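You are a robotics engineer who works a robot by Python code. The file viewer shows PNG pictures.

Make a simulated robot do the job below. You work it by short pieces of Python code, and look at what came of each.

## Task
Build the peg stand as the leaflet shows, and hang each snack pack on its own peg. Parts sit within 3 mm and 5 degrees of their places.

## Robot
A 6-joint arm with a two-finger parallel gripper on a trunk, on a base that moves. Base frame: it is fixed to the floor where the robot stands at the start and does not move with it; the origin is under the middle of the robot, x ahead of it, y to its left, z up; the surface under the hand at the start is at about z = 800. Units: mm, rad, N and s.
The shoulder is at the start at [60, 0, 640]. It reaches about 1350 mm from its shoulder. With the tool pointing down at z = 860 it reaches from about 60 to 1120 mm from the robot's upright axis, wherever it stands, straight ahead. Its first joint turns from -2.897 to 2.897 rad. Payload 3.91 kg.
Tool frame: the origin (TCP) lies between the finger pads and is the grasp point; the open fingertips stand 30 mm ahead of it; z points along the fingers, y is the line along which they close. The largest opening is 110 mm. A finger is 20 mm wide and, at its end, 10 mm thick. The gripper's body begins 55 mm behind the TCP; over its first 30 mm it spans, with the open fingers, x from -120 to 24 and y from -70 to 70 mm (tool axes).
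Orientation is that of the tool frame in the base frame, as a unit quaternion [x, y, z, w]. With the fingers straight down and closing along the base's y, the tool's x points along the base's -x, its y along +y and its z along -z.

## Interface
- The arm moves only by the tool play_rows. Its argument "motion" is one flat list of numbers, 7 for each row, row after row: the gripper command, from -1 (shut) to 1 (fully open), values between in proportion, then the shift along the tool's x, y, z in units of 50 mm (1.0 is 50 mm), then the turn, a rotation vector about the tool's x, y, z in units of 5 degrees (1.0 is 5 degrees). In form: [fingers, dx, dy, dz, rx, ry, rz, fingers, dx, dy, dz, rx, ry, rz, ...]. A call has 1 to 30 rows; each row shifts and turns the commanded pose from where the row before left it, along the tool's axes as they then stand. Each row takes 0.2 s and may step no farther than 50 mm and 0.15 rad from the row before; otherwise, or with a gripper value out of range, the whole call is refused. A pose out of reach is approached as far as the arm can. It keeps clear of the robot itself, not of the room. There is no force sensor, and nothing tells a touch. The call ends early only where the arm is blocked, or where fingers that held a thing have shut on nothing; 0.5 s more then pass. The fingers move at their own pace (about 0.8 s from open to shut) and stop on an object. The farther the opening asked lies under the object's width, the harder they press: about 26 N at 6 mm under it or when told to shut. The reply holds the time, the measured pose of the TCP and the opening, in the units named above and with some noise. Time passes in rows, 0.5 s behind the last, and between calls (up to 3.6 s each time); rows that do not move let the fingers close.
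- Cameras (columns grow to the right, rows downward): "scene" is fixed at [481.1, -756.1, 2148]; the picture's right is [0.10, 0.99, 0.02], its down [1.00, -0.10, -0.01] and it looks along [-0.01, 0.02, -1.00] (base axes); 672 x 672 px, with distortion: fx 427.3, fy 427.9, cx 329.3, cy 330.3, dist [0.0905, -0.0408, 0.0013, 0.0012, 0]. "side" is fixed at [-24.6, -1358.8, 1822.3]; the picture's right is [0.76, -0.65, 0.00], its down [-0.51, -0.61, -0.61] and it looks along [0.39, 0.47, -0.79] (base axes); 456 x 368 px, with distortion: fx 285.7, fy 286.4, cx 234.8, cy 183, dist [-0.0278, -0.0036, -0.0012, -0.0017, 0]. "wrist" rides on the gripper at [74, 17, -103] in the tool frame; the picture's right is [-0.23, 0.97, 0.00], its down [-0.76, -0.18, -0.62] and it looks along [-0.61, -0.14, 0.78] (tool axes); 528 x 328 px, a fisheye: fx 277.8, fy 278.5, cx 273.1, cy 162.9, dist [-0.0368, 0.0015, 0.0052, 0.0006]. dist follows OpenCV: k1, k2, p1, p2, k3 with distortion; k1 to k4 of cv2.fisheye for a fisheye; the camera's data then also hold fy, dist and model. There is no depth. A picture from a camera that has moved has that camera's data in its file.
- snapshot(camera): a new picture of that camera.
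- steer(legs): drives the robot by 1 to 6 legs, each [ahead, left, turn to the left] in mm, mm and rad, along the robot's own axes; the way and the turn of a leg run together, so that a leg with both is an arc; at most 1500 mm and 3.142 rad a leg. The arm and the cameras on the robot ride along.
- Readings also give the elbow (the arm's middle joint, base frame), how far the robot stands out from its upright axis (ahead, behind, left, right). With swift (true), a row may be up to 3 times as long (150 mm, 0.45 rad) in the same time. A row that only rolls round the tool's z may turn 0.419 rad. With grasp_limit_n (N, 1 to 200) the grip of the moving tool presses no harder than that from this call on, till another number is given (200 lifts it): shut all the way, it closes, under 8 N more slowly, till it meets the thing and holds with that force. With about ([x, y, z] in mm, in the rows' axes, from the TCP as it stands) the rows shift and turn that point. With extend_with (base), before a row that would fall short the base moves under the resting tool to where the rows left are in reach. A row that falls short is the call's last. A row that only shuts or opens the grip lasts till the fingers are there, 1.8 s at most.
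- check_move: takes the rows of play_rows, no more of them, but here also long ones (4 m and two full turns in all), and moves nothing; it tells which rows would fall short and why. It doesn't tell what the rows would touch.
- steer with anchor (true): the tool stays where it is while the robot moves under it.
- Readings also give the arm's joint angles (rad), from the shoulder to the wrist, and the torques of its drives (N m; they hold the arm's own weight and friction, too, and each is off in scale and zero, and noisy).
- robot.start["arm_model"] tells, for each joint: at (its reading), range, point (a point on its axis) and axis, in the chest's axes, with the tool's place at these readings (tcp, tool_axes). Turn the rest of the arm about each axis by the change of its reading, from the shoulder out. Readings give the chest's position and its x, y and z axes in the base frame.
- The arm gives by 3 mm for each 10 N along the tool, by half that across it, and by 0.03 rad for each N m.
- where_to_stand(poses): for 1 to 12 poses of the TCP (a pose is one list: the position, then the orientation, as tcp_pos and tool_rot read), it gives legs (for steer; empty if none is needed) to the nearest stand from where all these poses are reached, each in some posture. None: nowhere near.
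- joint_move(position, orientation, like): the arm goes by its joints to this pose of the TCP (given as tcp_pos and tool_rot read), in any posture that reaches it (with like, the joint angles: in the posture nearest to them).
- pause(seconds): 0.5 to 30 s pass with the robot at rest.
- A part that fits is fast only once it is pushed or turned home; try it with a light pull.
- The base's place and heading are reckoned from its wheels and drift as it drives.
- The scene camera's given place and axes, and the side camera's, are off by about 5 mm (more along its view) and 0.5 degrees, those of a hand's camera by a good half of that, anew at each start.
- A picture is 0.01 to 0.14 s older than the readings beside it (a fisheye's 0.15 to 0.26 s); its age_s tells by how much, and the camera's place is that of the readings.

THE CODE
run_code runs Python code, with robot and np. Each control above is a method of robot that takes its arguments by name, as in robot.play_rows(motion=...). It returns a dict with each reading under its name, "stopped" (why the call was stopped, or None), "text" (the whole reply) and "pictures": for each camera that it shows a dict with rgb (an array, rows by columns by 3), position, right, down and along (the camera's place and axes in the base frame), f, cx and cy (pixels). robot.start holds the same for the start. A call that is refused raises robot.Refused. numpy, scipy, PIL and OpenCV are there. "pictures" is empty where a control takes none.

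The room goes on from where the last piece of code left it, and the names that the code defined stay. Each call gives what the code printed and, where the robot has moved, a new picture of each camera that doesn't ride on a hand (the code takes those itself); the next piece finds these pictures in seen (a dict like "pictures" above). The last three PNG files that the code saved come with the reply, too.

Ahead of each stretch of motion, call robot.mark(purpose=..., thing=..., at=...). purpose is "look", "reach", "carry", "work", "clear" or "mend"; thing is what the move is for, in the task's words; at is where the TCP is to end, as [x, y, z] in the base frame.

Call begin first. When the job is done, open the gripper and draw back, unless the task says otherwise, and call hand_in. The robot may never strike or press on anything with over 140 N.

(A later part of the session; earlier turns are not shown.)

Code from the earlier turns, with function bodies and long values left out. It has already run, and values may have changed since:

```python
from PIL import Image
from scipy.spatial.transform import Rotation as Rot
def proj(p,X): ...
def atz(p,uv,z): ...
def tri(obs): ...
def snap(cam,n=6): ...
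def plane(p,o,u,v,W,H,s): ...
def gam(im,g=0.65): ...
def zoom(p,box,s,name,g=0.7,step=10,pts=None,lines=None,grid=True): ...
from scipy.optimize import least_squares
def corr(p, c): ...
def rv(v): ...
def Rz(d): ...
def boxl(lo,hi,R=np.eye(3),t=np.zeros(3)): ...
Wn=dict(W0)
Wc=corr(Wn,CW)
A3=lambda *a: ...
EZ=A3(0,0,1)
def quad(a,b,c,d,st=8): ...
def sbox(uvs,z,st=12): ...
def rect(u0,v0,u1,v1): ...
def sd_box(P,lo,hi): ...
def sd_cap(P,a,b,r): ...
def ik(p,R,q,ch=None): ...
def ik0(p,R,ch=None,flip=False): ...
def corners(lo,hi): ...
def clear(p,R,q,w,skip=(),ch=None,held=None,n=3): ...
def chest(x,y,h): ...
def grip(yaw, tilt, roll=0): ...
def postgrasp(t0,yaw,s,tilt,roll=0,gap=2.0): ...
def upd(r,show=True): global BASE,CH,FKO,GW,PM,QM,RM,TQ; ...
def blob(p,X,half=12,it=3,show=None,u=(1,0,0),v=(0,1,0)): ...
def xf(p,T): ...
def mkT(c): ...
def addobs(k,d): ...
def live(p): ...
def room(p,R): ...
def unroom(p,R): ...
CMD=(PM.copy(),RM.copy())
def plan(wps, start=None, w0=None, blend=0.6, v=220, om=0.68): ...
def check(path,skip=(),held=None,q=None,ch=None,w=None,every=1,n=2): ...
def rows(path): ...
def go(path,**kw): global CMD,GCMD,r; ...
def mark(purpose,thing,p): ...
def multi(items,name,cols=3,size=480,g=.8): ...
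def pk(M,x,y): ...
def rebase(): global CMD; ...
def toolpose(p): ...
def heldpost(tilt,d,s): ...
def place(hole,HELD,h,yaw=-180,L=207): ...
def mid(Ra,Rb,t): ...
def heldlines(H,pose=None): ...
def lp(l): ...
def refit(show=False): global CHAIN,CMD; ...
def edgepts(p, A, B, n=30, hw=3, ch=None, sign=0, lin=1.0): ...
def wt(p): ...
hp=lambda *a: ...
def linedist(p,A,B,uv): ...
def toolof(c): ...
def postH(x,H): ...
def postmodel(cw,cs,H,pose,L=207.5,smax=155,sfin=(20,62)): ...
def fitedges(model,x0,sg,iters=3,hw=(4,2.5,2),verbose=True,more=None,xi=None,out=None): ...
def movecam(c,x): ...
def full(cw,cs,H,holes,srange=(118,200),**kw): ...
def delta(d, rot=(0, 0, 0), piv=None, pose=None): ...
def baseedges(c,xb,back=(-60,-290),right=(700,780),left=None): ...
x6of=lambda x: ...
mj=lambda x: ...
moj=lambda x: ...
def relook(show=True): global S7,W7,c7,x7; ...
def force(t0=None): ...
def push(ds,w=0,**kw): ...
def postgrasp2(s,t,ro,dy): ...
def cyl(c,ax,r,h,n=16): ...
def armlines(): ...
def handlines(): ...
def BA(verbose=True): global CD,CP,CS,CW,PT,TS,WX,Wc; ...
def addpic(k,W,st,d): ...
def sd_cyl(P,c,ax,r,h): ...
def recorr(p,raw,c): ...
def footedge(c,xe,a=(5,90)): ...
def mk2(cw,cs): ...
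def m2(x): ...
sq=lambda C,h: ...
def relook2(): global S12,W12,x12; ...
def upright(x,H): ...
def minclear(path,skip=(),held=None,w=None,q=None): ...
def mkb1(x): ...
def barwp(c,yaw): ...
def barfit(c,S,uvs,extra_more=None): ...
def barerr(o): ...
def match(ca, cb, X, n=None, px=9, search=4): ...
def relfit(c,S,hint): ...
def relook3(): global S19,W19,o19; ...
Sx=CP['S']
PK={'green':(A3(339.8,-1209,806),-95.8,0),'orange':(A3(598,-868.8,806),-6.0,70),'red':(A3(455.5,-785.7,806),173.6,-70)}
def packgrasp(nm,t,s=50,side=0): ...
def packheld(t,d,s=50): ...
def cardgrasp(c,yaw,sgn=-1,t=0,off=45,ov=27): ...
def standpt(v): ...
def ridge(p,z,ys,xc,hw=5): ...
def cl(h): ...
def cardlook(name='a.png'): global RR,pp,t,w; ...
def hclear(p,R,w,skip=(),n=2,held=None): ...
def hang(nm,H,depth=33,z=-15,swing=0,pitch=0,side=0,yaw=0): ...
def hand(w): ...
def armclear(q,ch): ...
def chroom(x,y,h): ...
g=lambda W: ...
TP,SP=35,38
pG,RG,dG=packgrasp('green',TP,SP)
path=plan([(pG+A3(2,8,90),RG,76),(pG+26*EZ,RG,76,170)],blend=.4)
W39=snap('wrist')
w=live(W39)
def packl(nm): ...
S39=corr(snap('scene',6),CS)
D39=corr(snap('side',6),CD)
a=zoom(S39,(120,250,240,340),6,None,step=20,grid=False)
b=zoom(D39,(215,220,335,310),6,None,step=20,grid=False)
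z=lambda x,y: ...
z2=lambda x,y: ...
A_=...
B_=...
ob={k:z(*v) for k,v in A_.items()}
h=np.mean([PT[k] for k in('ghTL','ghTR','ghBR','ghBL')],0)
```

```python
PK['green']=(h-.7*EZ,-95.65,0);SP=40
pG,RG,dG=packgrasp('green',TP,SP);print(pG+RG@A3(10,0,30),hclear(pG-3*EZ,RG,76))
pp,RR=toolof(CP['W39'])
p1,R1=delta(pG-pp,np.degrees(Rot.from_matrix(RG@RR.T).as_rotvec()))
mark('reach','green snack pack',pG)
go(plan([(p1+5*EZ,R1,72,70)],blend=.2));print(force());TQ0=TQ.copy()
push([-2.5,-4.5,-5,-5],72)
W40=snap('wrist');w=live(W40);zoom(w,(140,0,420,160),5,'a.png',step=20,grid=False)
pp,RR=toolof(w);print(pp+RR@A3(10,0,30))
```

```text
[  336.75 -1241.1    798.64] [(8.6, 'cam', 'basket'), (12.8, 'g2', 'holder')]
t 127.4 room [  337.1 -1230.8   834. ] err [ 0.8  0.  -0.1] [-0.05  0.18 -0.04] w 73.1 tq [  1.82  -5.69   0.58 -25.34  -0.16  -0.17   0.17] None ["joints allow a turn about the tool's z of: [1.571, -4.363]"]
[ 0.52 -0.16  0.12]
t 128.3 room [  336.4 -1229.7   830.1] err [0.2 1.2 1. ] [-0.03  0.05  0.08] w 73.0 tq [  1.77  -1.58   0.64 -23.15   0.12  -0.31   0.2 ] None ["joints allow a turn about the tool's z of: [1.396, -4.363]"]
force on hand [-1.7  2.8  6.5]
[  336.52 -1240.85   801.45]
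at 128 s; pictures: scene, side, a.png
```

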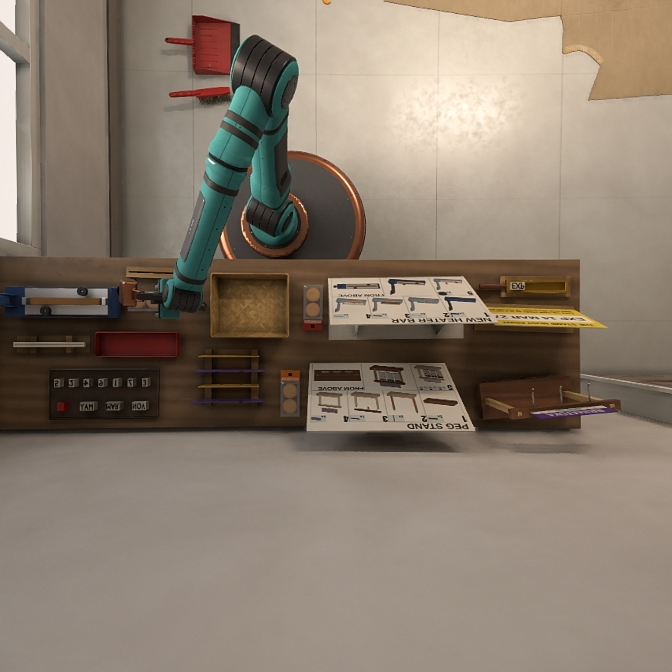

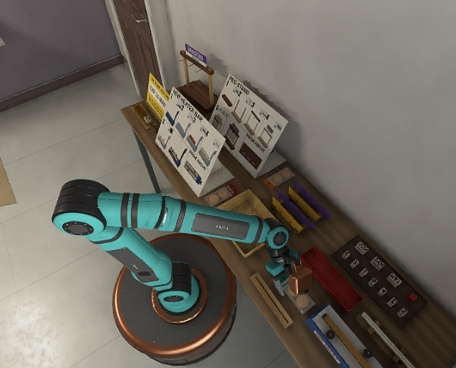

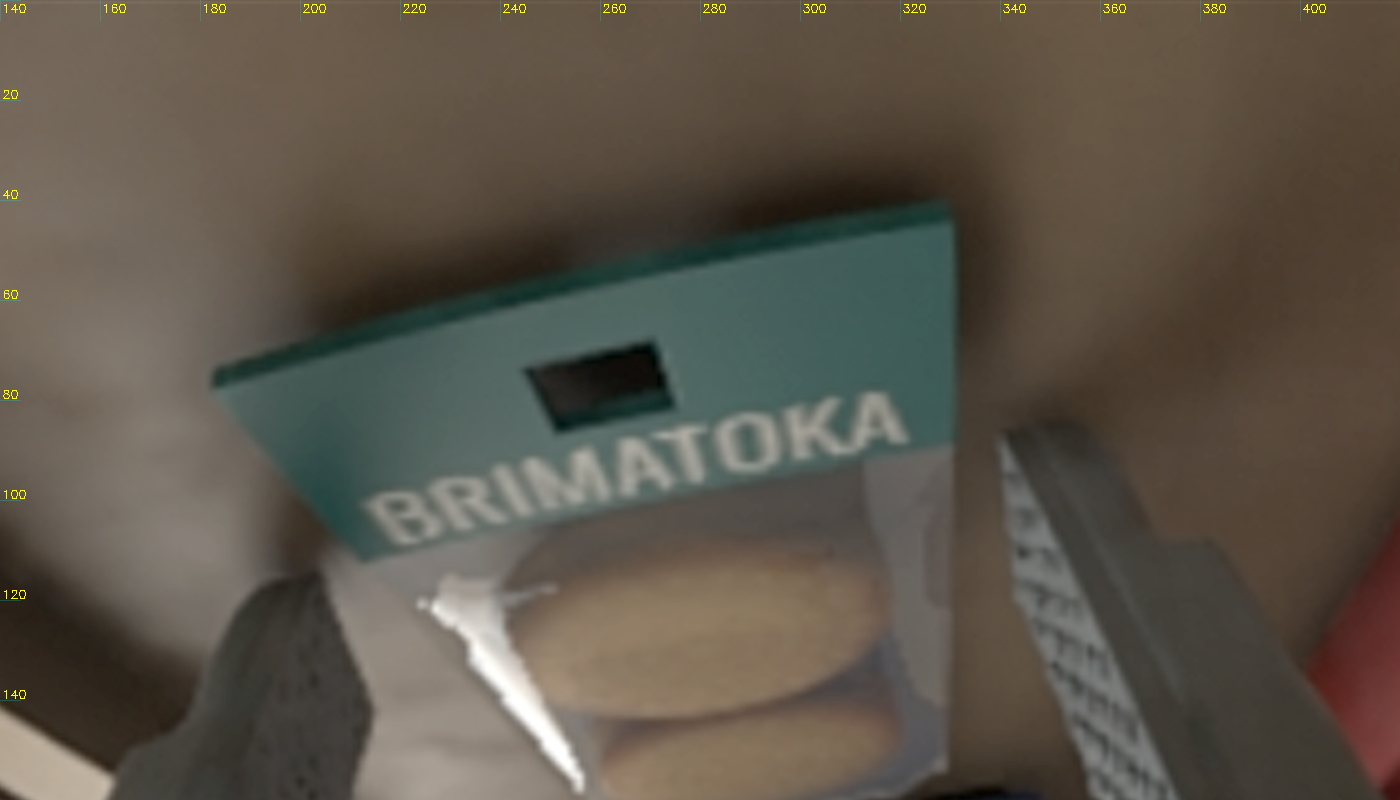

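```python
PM3={'TL':(-13.5,-30,0),'TR':(-13.5,30,0),'hTL':(-5,-5.2,0),'hTR':(-5,5.2,0),'hBR':(5,5.2,0),'hBL':(5,-5.2,0),'ML':(20.5,-30,0),'MR':(20.5,30,0),'FR':(130,30,-.5),'FL':(130,-30,-.5)}
def packfit(ob,H0,sg=(5,5,5,10,10,10),more=None):
    sg=np.array(sg,float)
    def pose(x): x=x*sg;return H0[2]@rv(np.radians(x[3:])),H0[3]+H0[2]@x[:3]
    def f(x):
        R,p=pose(x);return np.r_[x,np.concatenate([(proj(Wc,p+R@(np.array(PM3[k])+.7*EZ))-uv)/.4 for k,uv in ob.items()]),more(R,p) if more else []]
    s=least_squares(f,np.zeros(6));R,p=pose(s.x);sd=np.sqrt(np.diag(np.linalg.inv(s.jac.T@s.jac)))*sg
    print('d',s.x*sg,'sd',sd,'res',(s.fun[6:]*.4).round(1),'\nhole in tool',p,'tip corner in pack',R.T@(A3(10,0,30)-p))
    return H0[:2]+(R,p)
H0=packheld(TP,dG,SP)
z=lambda x,y:(140+x/5,y/5)
o40={k:z(*v) for k,v in {'TL':(211,388),'TR':(955,220),'hTL':(523,367),'hTR':(655,339),'hBR':(678,408),'hBL':(556,435),'ML':(361,563),'MR':(953,444),'FR':(947,765)}.items()}
H40=packfit(o40,H0,(5,5,5,.3,.3,3))
```

```text
d [ 0.82  1.12  1.23  0.    0.45 -0.27] sd [0.27 0.07 0.2  0.18 0.14 0.13] res [-0.4  0.5 -0.2  0.3  1.1  0.4 -0.5  0.4 -0.7 -0.6  0.5 -1.1 -0.  -0.1  0.4 -0.3 -0.1  0.7] 
hole in tool [31.39  1.12  8.64] tip corner in pack [29.82 -0.98 -5.  ]
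at 128 s; pictures: none, as the robot has not moved
```

```python
p1,R1=delta((.9,0,1.2))
go([(p1,R1,66),(p1,R1,0)],grasp_limit_n=20);print(force())
W41=snap('wrist');a=zoom(wt(W41),(140,0,420,160),5,None,step=20,grid=False)
if 54<GW<62:
    mark('carry','green snack pack',hang('green',H40,69,-6,0,18)[0])
    go(plan([(p1+15*EZ,R1,0,60),(p1+A3(0,0,70),R1,0,170)],blend=.4))
W42=snap('wrist');b=zoom(wt(W42),(140,0,420,160),5,None,step=20,grid=False)
Image.fromarray(np.vstack([a,b])).save('a.png')
```

```text
t 129.3 room [  338.3 -1230.3   831.4] err [1.1 0.5 1.1] [-0.03  0.05  0.08] w 59.1 tq [  1.46  -4.1    0.76 -22.91   0.36  -0.55   0.07] None ["joints allow a turn about the tool's z of: [1.396, -4.363]"]
[-1.22 -0.27  4.49]
t 130.8 room [  335.5 -1230.3   901.2] err [-1.7  0.5  0.9] [ 0.05  0.07 -0.1 ] w 59.1 tq [  2.09  -2.93   0.62 -26.97  -0.26  -0.16   0.19] None ["joints allow a turn about the tool's z of: [1.571, -4.363]"]
at 131 s; pictures: scene, side, a.png
```

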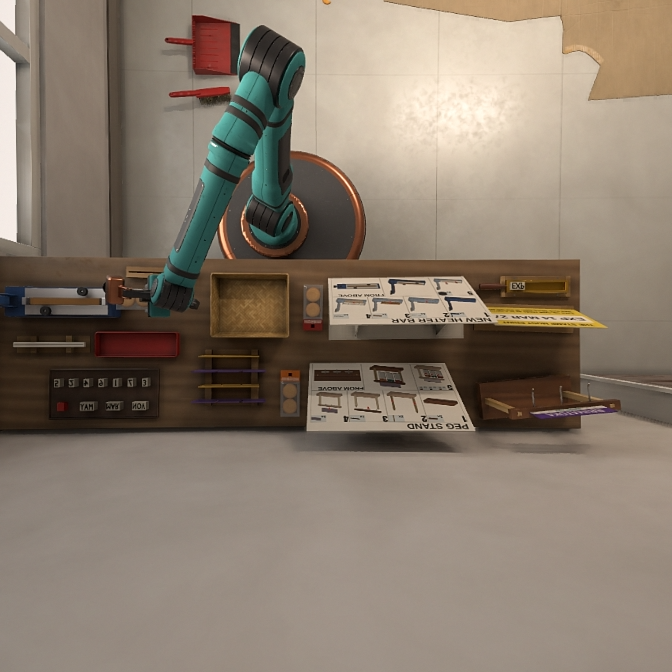

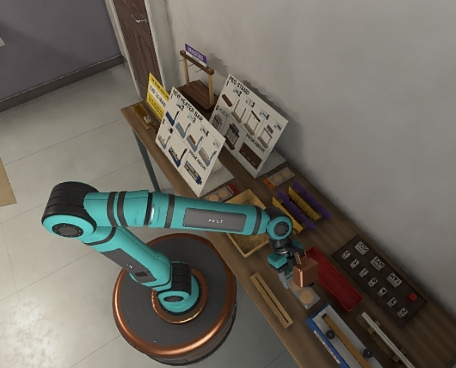

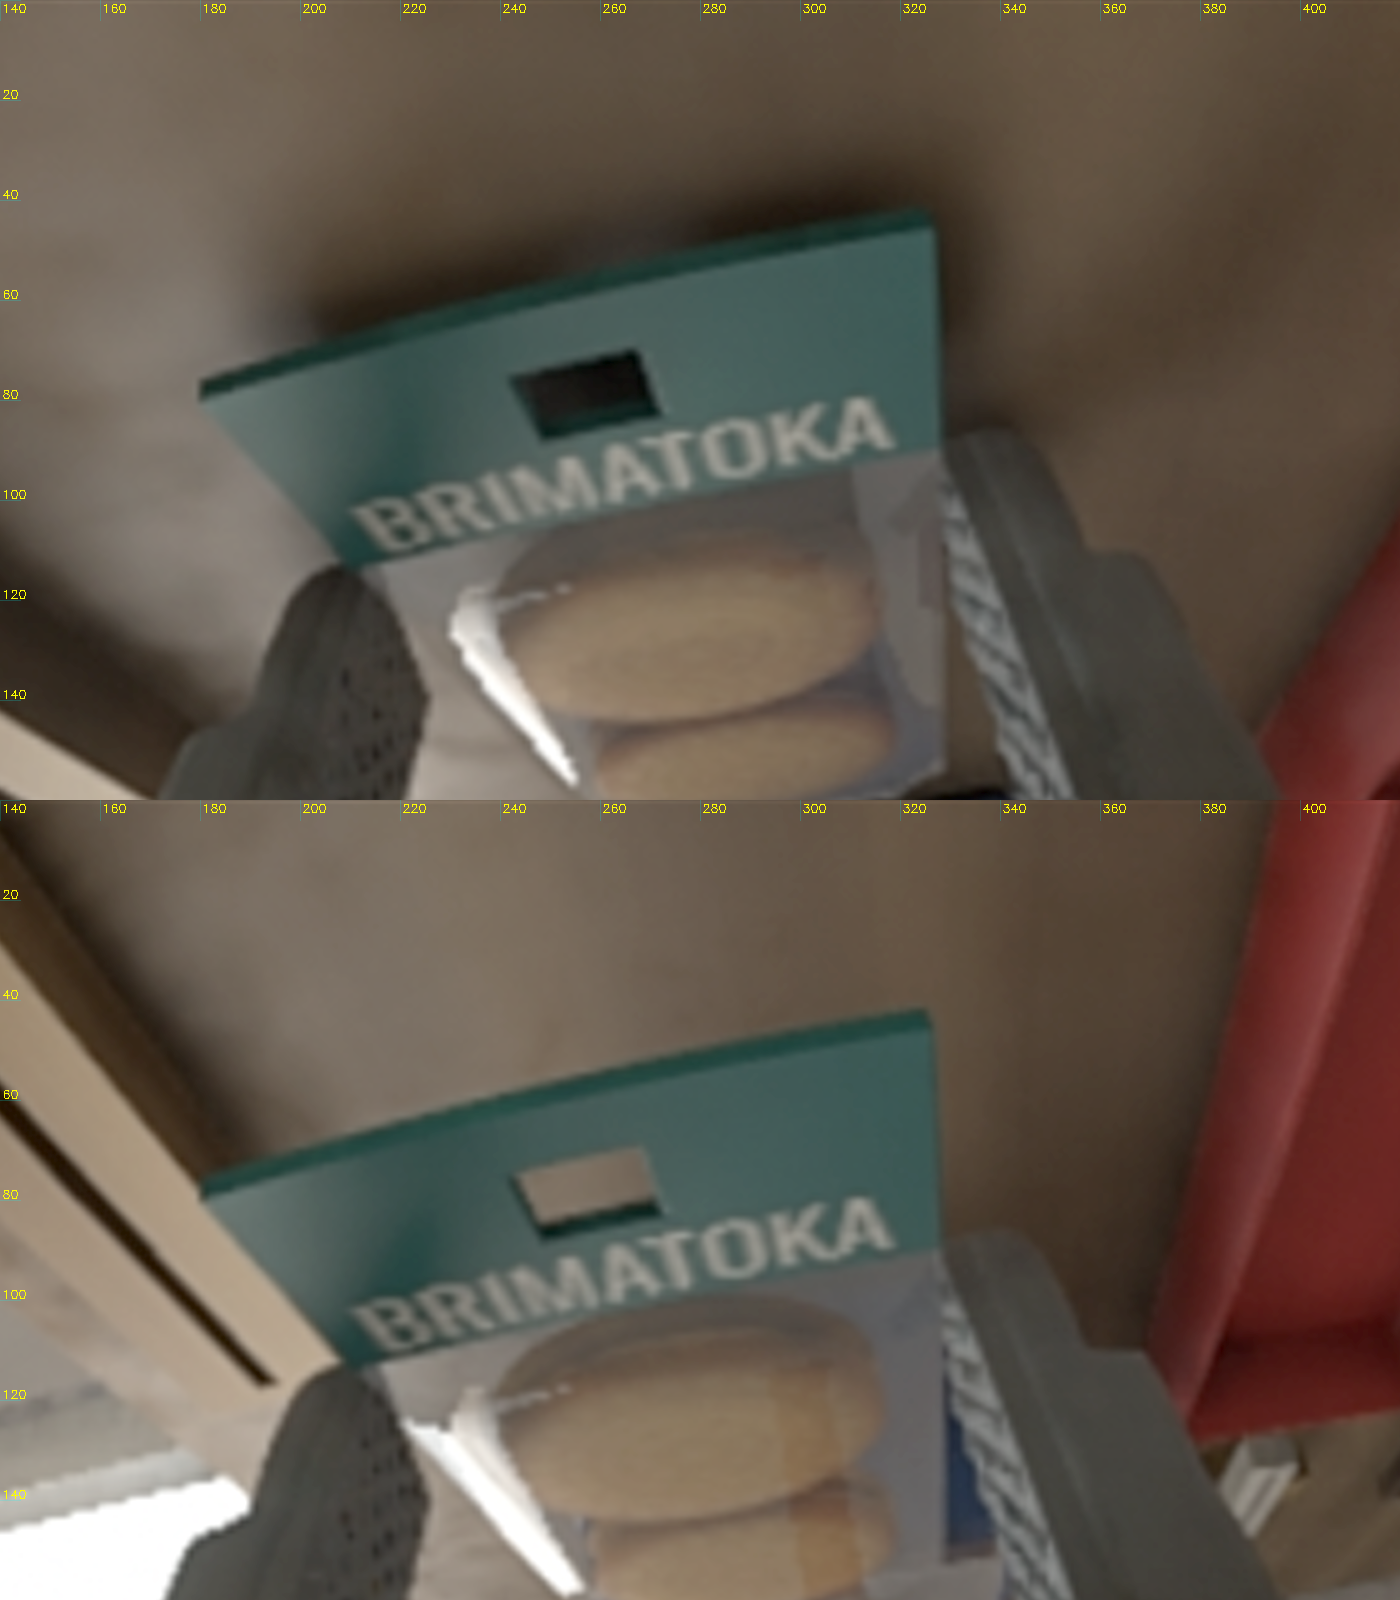

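```python
z=lambda x,y:(140+x/5,(y-800)/5)
o42={k:z(*v) for k,v in {'TL':(200,1201),'TR':(935,1026),'hTL':(510,1174),'hTR':(641,1145),'hBR':(664,1214),'hBL':(543,1241),'ML':(349,1370),'MR':(940,1249),'FR':(946,1564)}.items()}
HG=packfit(o42,H0,(5,5,5,1,1,3))
HG=((-14,-30,-5),(131,30,5))+HG[2:]
pH,RH=hang('green',HG,78,2,0,22)
p0,R0=room(*CMD)
A=(A3(455,-1000,1080),grip(-12,14),0)
path1=plan([(A3(360,-1180,985),grip(-65,27),0),A],blend=.4,om=.72,v=230)
path2=plan([(A3(560,-770,1135),grip(45,0),0),(A3(600,-520,1145),grip(105,-15),0),(A3(625,-270,1130),grip(160,-28),0),(pH+A3(-3,-12,45),grip(178,-32),0),(pH,RH,0,130)],start=A[:2],blend=.4,om=.72,v=230)
print(len(path1),len(path2),pH,RH[:,2]);q=check(path1+path2,held=HG,w=60,every=3)
```

```text
d [ 1.25 -0.25  1.35 -0.12  0.66  0.16] sd [0.28 0.08 0.2  0.21 0.16 0.13] res [-0.7  0.2  0.1  0.2  0.7  0.7 -0.8  0.8 -0.7 -0.6  0.5 -0.9  0.7 -0.2  0.6 -0.7 -0.5  0.6] 
hole in tool [30.96 -0.25  8.79] tip corner in pack [29.4   0.18 -5.01]
13 28 [ 622.24 -164.8  1031.16] [ 0.53  0.   -0.84]
0 [  339. -1227.   906.] [-0.94 -0.35  0.    2.26 -0.61  0.99  1.29] dq0.05   [(12.7, 'held', 'sealer'), (58.0, 'f1', 'tray')]
3 [  354. -1193.   964.] [-0.94 -0.42  0.    2.18 -0.36  1.    0.79] dq0.18   [(67.8, 'held', 'sealer'), (75.9, 'held', 'tray')]
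6 [  387. -1129.  1012.] [-1.04 -0.44  0.    2.09 -0.17  1.12  0.4 ] dq0.10   [(103.7, 'held', 'rack'), (113.2, 'held', 'tray')]
9 [  428. -1052.  1053.] [-1.2  -0.41  0.    1.98 -0.06  1.27  0.13] dq0.09   [(125.1, 'held', 'rack'), (134.6, 'upper', 'tedge')]
12 [  455. -1000.  1080.] [-1.3  -0.37  0.    1.89  0.01  1.37 -0.04] dq0.02   [(132.5, 'upper', 'tedge'), (147.0, 'held', 'rack')]
15 [ 484. -936. 1095.] [-1.46 -0.31  0.    1.82  0.    1.45 -0.16] dq0.08   [(128.9, 'upper', 'tedge'), (137.6, 'held', 'pegleaf')]
18 [ 528. -841. 1118.] [-1.67 -0.19  0.    1.68  0.    1.58 -0.36] dq0.07   [(78.9, 'held', 'pegleaf'), (84.7, 'f1', 'heater')]
21 [ 564. -744. 1136.] [-1.85 -0.07  0.    1.52 -0.02  1.7  -0.6 ] dq0.08   [(74.2, 'f1', 'heater'), (74.7, 'held', 'pegleaf')]
24 [ 580. -646. 1140.] [-2.03  0.04  0.    1.41 -0.12  1.76 -0.84] dq0.09   [(81.4, 'f1', 'heater'), (87.1, 'held', 'pegleaf')]
27 [ 596. -547. 1144.] [-2.18  0.16  0.    1.26 -0.22  1.81 -1.13] dq0.10   [(74.9, 'upper', 'tedge'), (76.6, 'held', 'heater')]
30 [ 608. -442. 1140.] [-2.32  0.27  0.    1.14 -0.34  1.77 -1.42] dq0.10   [(65.2, 'upper', 'tedge'), (73.4, 'held', 'heater')]
33 [ 619. -334. 1134.] [-2.43  0.37  0.    1.01 -0.43  1.68 -1.73] dq0.11   [(57.4, 'upper', 'tedge'), (65.3, 'copper', 'heater')]
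36 [ 622. -223. 1103.] [-2.52  0.47  0.    0.93 -0.48  1.51 -2.01] dq0.08   [(49.0, 'held', 'bar'), (52.5, 'upper', 'tedge')]
39 [ 622. -167. 1038.] [-2.55  0.5   0.    1.02 -0.48  1.32 -2.09] dq0.04   [(21.5, 'held', 'bar'), (36.9, 'lens', 'yellow')]
40 [ 622. -165. 1031.] [-2.55  0.5   0.    1.03 -0.48  1.31 -2.09] dq0.01   [(18.6, 'held', 'bar'), (30.4, 'lens', 'yellow')]
at 131 s; pictures: none, as the robot has not moved
```

```python
mark('carry','green snack pack',pH)
go(path1);W43=snap('wrist',3)
assert GW>55
go(path2+[path2[-1]]);TQ0=TQ.copy()
def pegl():
    L=[]
    for y in(-70,0,70):
        L+=[(standpt((12,y,-13)),standpt((48,y,-13))),(standpt((48,y,-13)),standpt((57,y,-8.3)))]
    return L
def hanglook(pts=None):
    global w,Sx,Dx
    W=snap('wrist',8);w=live(W);Sx=corr(snap('scene',8),CS);Dx=corr(snap('side',8),CD)
    zoom(w,(60,0,470,190),3.5,'a.png',step=20,grid=False,pts=[standpt((57.5,y,-8.3)) for y in(-70,0,70)] if pts is None else pts)
    a=zoom(Sx,(490,350,630,430),10,None,step=10,grid=False);b=zoom(Dx,(140,35,233.34,115),15,None,step=10,grid=False)
    Image.fromarray(a).save('b.png');Image.fromarray(b[::1]).resize((933,800)).save('c.png')
    return W
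W44=hanglook();S44,D44=Sx,Dx
```

```text
t 134.2 room [  455.9 -1000.   1078.8] err [ 0.9 -0.  -1.2] [-0.17 -0.17 -0.21] w 59.1 tq [  1.71  -1.64   0.52 -27.58   0.39  -0.46   0.17] None ["joints allow a turn about the tool's z of: [2.967, -2.967]"]
t 140.9 room [ 623.6 -167.5 1032.6] err [ 1.3 -2.7  1.5] [-0.27  0.07 -0.15] w 59.1 tq [  2.15 -57.67   0.56 -27.29   0.04  -0.26   0.12] None ["joints allow a turn about the tool's z of: [5.061, -0.873]"]
at 141 s; pictures: scene, side, a.png, b.png, c.png
```

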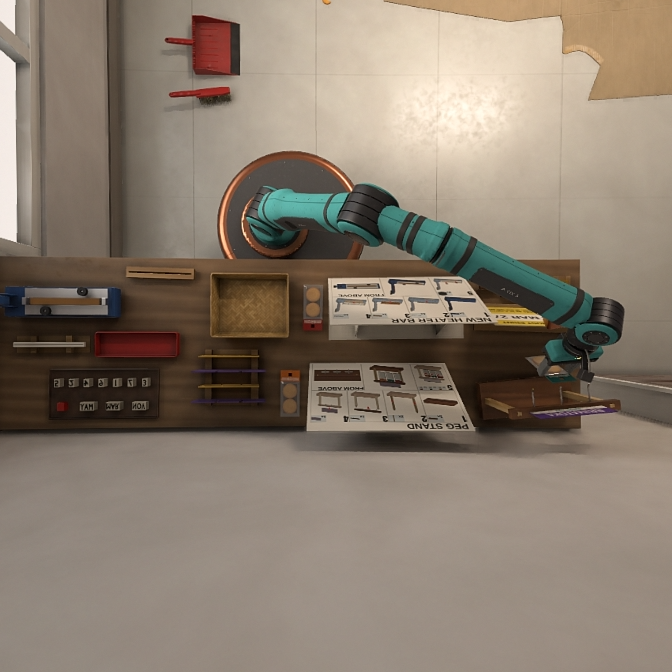

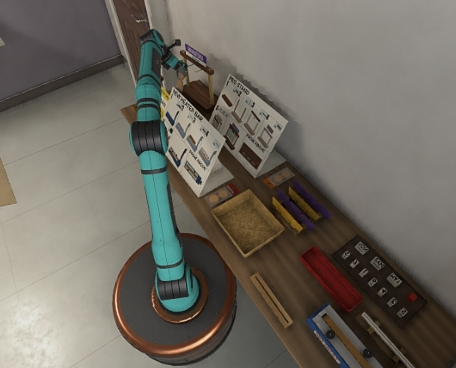

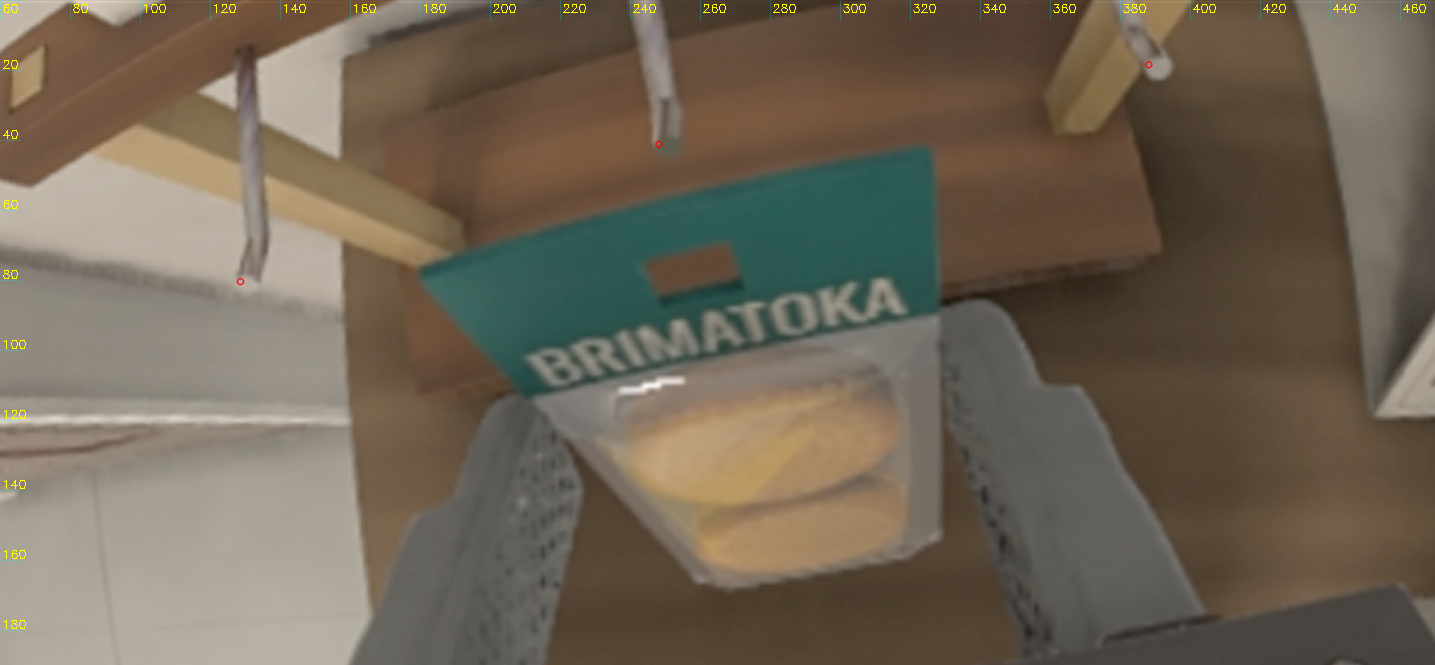

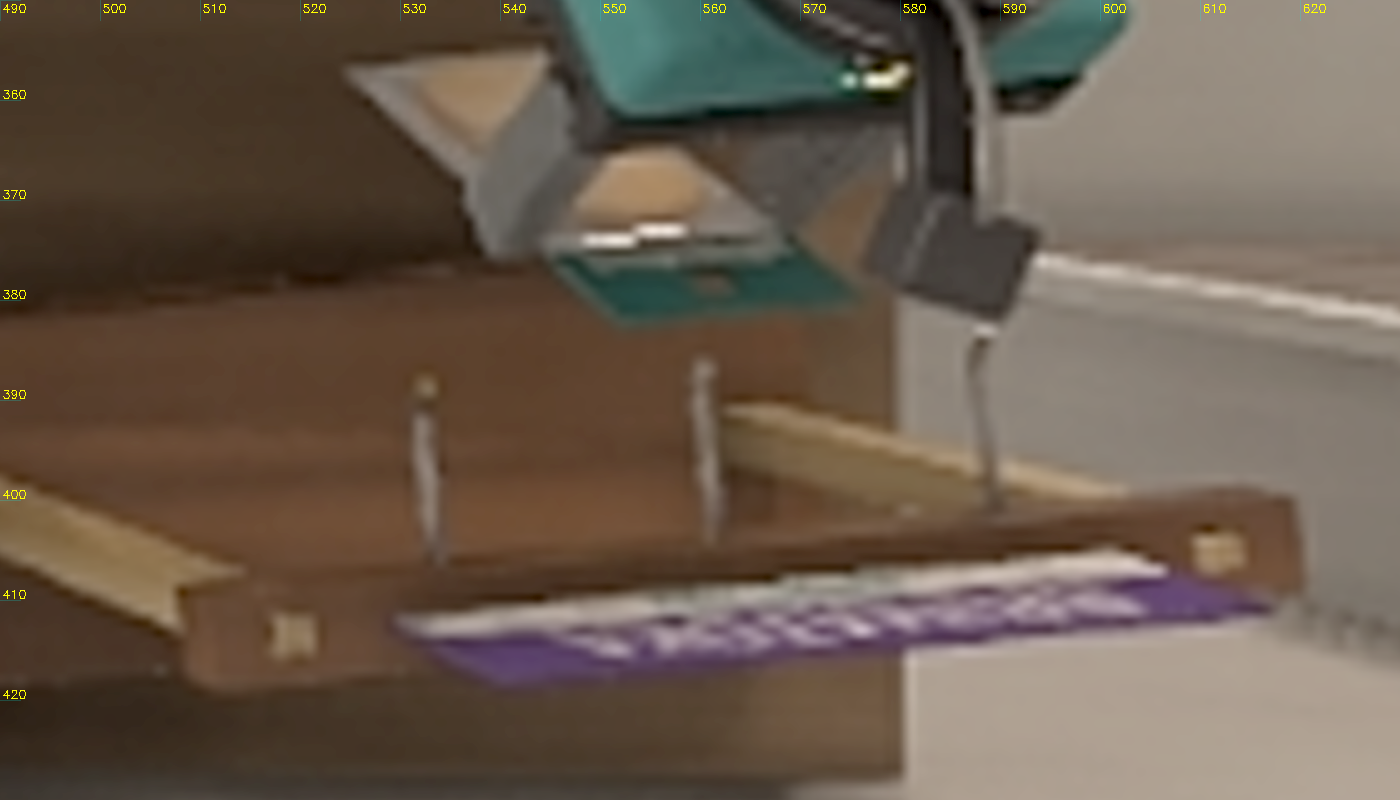

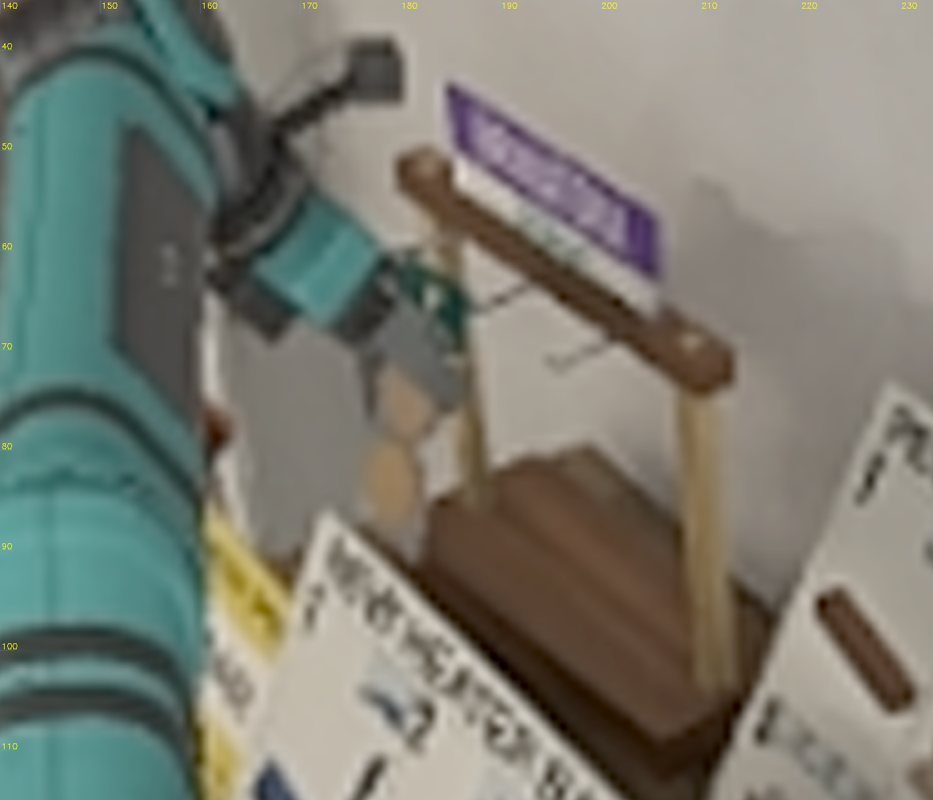

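```python
M=multi([(w,(132,74),12),(w,(250,35),12),(w,(388,14),12),(w,(130,18),12),(w,(257,78),20),(w,(68,22),16)],'a.png')
```

```text
0 origin 120 62 scale 20.0
1 origin 238 23 scale 20.0
2 origin 376 2 scale 20.0
3 origin 118 6 scale 20.0
4 origin 237 58 scale 12.0
5 origin 52 6 scale 15.0
at 141 s; pictures: a.png
```

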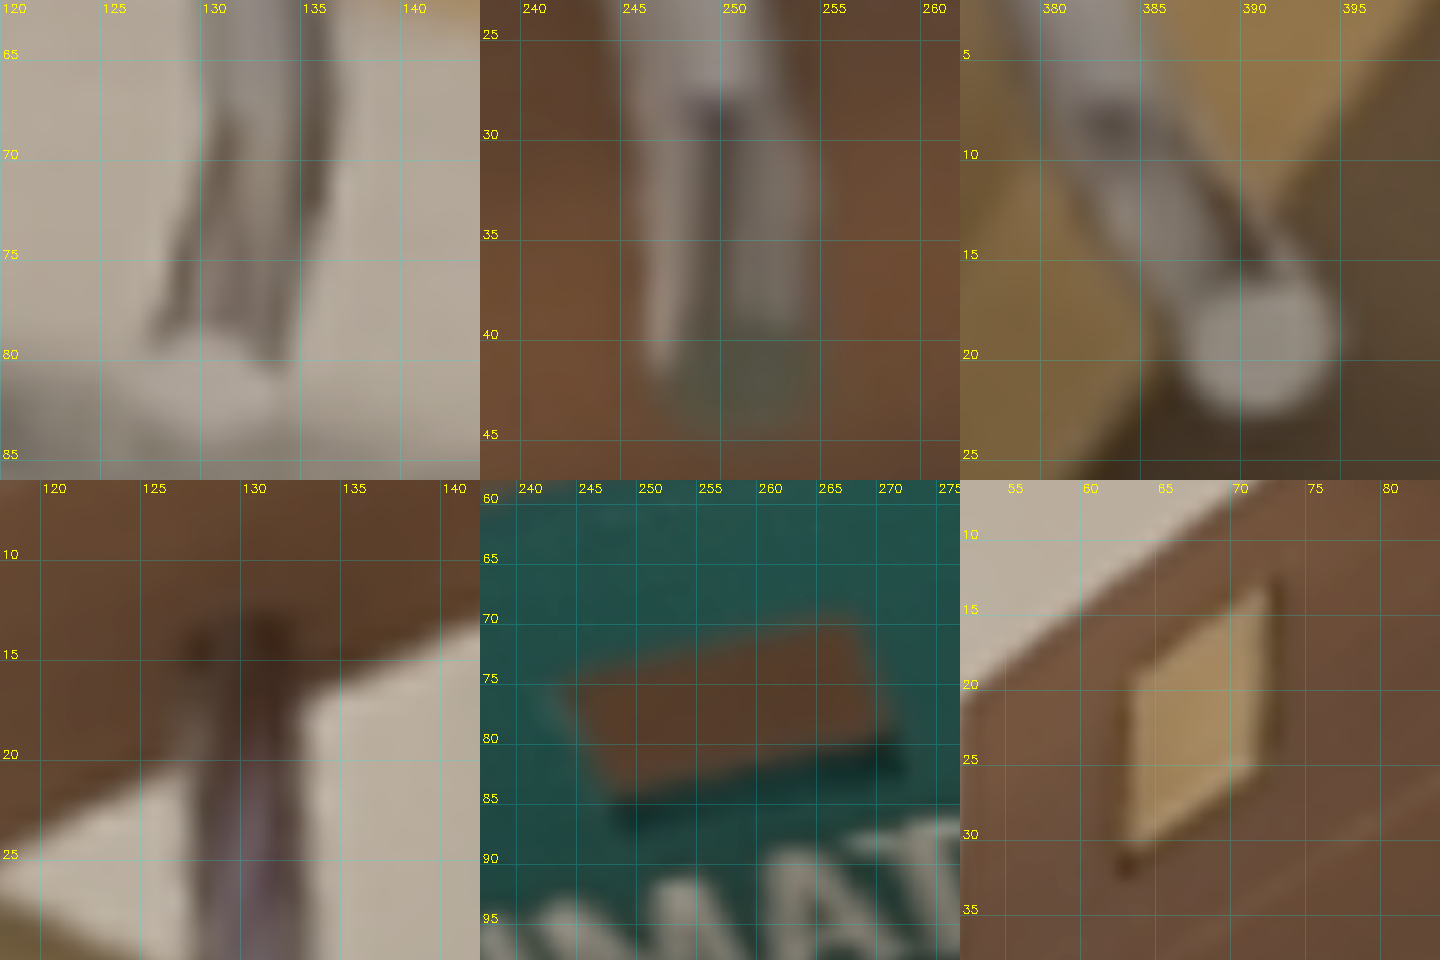

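```python
tips=[(130.0,81.4),(250.8,41.7),(390.8,19.5)];knees=[(133.2,68.5),(250.0,30.0),(385.0,9.3)];root=(130.0,14.0);ten=(67.7,22.2)
def f(x):
    P=lambda v:standpt(Rz(x[3])@np.array(v,float))+x[:3]
    o=[(proj(w,P((x[4],y,x[5])))-uv)/.3 for y,uv in zip((-70,0,70),tips)]+[(proj(w,P((x[6],y,x[7])))-uv)/np.array([.3,1]) for y,uv in zip((-70,0,70),knees)]
    o+=[(proj(w,P((12,-70,x[7])))-root)/np.array([.3,1]),(proj(w,P((0,-115,0)))-ten)/.4,x[:4]/np.array([5,5,1.5,.5])]
    return np.concatenate(o)
s=least_squares(f,[0,0,0,0,57,-8.3,48,-13]);print(s.x,np.sqrt(np.diag(np.linalg.inv(s.jac.T@s.jac))),s.fun)
x=s.x;PG=lambda v:standpt(Rz(x[3])@np.array(v,float))+x[:3]
pp,RR=toolof(w);hole=pp+RR@HG[3];print('hole',hole,'tip',PG((x[4],0,x[5])),'knee',PG((x[6],0,x[7])))
print('scene tri tip',tri([(w,tips[1]),(S44,(560.3,386.6))]),'hole px',proj(S44,hole-x[:3]),proj(S44,PG((x[4],0,x[5]))-x[:3]),proj(D44,hole-x[:3]))
print(np.degrees(Rot.from_matrix(RR@RH.T).as_rotvec()))
zoom(live(W43),(0,0,528,200),2.8,'a.png',step=50,grid=False,lines=packl('orange'));0
```

```text
[ -0.78  -1.3    0.98   0.01  57.61  -8.89  49.86 -13.35] [0.38 0.1  0.39 0.09 0.4  0.45 0.49 0.43] [ 0.4  -1.15  0.51  0.56  1.24 -0.04 -0.    0.98  0.02  0.76 -1.53 -0.03 -1.08  0.04  0.17  0.03 -0.16 -0.26  0.66  0.03]
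hole [ 651.98 -167.19 1041.61] tip [ 672.71 -165.62 1030.39] knee [ 680.46 -165.56 1025.94]
scene tri tip (array([ 674.74, -164.75, 1026.96]), [array([-0.9, -1.1]), array([-0.2, -0.2])]) hole px [561.73 378.37] [560.77 385.98] [183.34  64.72]
[-0.21  0.21 -0.17]
at 141 s; pictures: a.png
```

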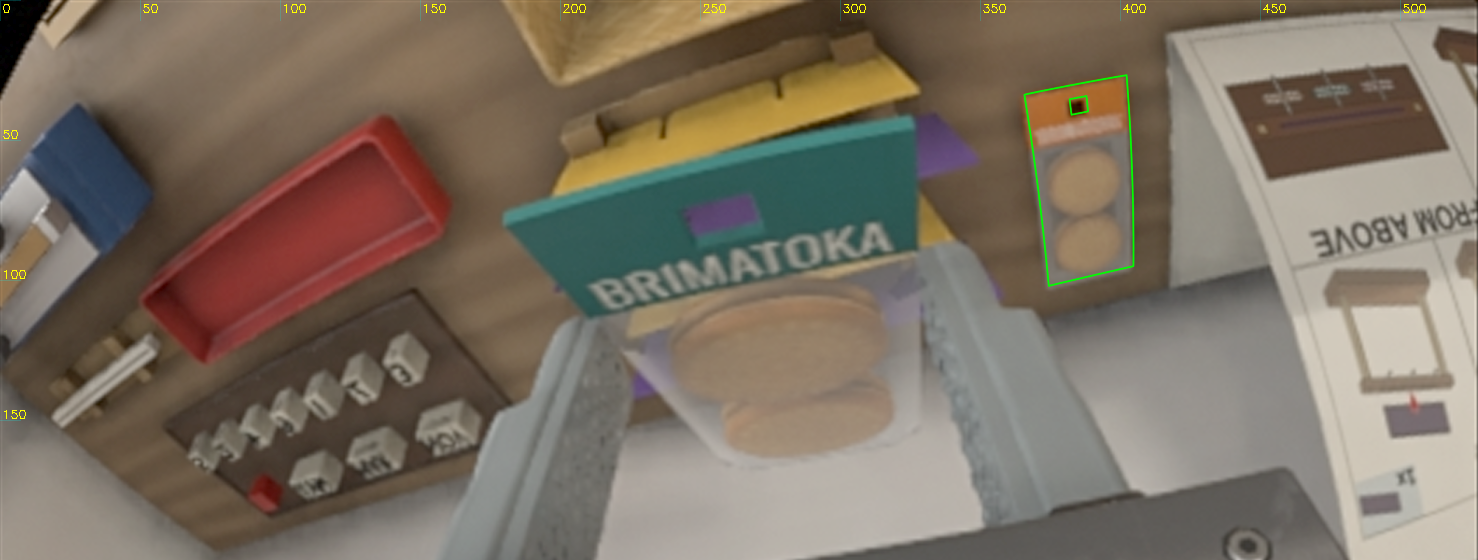

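```python
a,b,c=PT['PLtl'],PT['PLtr'],PT['PLbl'];u=(b-a)/np.linalg.norm(b-a);v=(c-a)-((c-a)@u)*u;v/=np.linalg.norm(v);print(np.linalg.norm(b-a),np.linalg.norm(c-a))
im=plane(live(W43),a+280*u+195*v,u,v,140,90,10).astype(float)
im=np.clip((im-15)*1.7,0,255).astype(np.uint8)
Image.fromarray(gam(im,.8)).save('a.png')
```

```text
424.1122405711315 291.36103646884703
at 141 s; pictures: a.png
```

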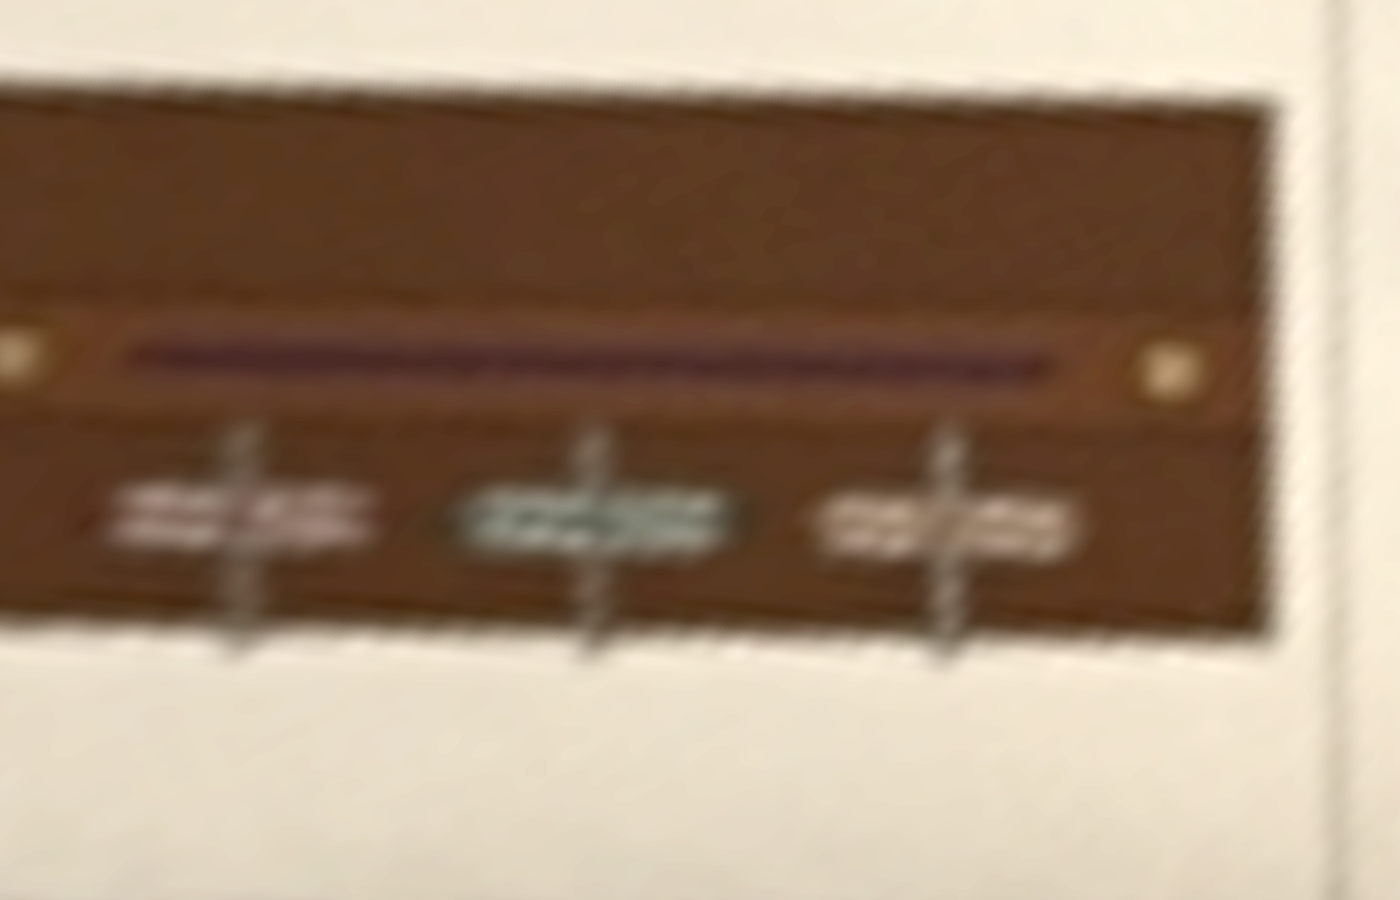

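```python
XS=x.copy()
def hpose(nm,H,depth,z,pitch,swing=0,side=0):
    p,R=hang(nm,H,depth,z,swing,pitch,side);return p+COR,R
p0,R0=room(*CMD);COR=XS[:3]+(p0+R0@HG[3]-hole);print(COR)
for a in [(64,-5.5,21),(57.5,-9,20),(50,-13,18),(41,-14,13),(32,-15.8,8),(32,-15.8,6)]:
    print(a,hclear(*hang('green',HG,a[0],a[1],0,a[2]),60,skip=('bar',)))
mark('carry','green snack pack',hpose('green',HG,32,-15.8,8)[0])
path=plan([hpose('green',HG,65,-5.5,21)+(0,40),hpose('green',HG,57,-9.0,20)+(0,25)],blend=.2)
go(path+[path[-1]]);print(force())
W45=hanglook([PG((XS[4],y,XS[5])) for y in(-70,0,70)]);zoom(w,(200,20,320,110),10,'c.png',step=10,grid=False);0
```

```text
[ 0.34  1.44 -0.32]
(64, -5.5, 21) [(19.1, 'lens', 'yellow'), (76.6, 'f2', 'cardS')]
(57.5, -9, 20) [(15.6, 'lens', 'yellow'), (72.2, 'f2', 'cardS')]
(50, -13, 18) [(11.1, 'copper', 'yellow'), (67.6, 'f2', 'cardS')]
(41, -14, 13) [(11.2, 'copper', 'yellow'), (59.7, 'f2', 'cardS')]
(32, -15.8, 8) [(9.5, 'copper', 'yellow'), (53.3, 'f2', 'cardS')]
(32, -15.8, 6) [(6.3, 'copper', 'yellow'), (52.9, 'f2', 'cardS')]
t 142.4 room [ 645.3 -164.3 1019.1] err [ 1.4 -1.1  0.3] [ 0.19 -0.   -0.23] w 59.1 tq [  1.83 -59.53   0.58 -26.84   0.01  -0.35   0.18] None ["joints allow a turn about the tool's z of: [5.061, -0.873]"]
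[ 1.01  0.67 -0.71]
at 142 s; pictures: scene, side, a.png, b.png, c.png
```

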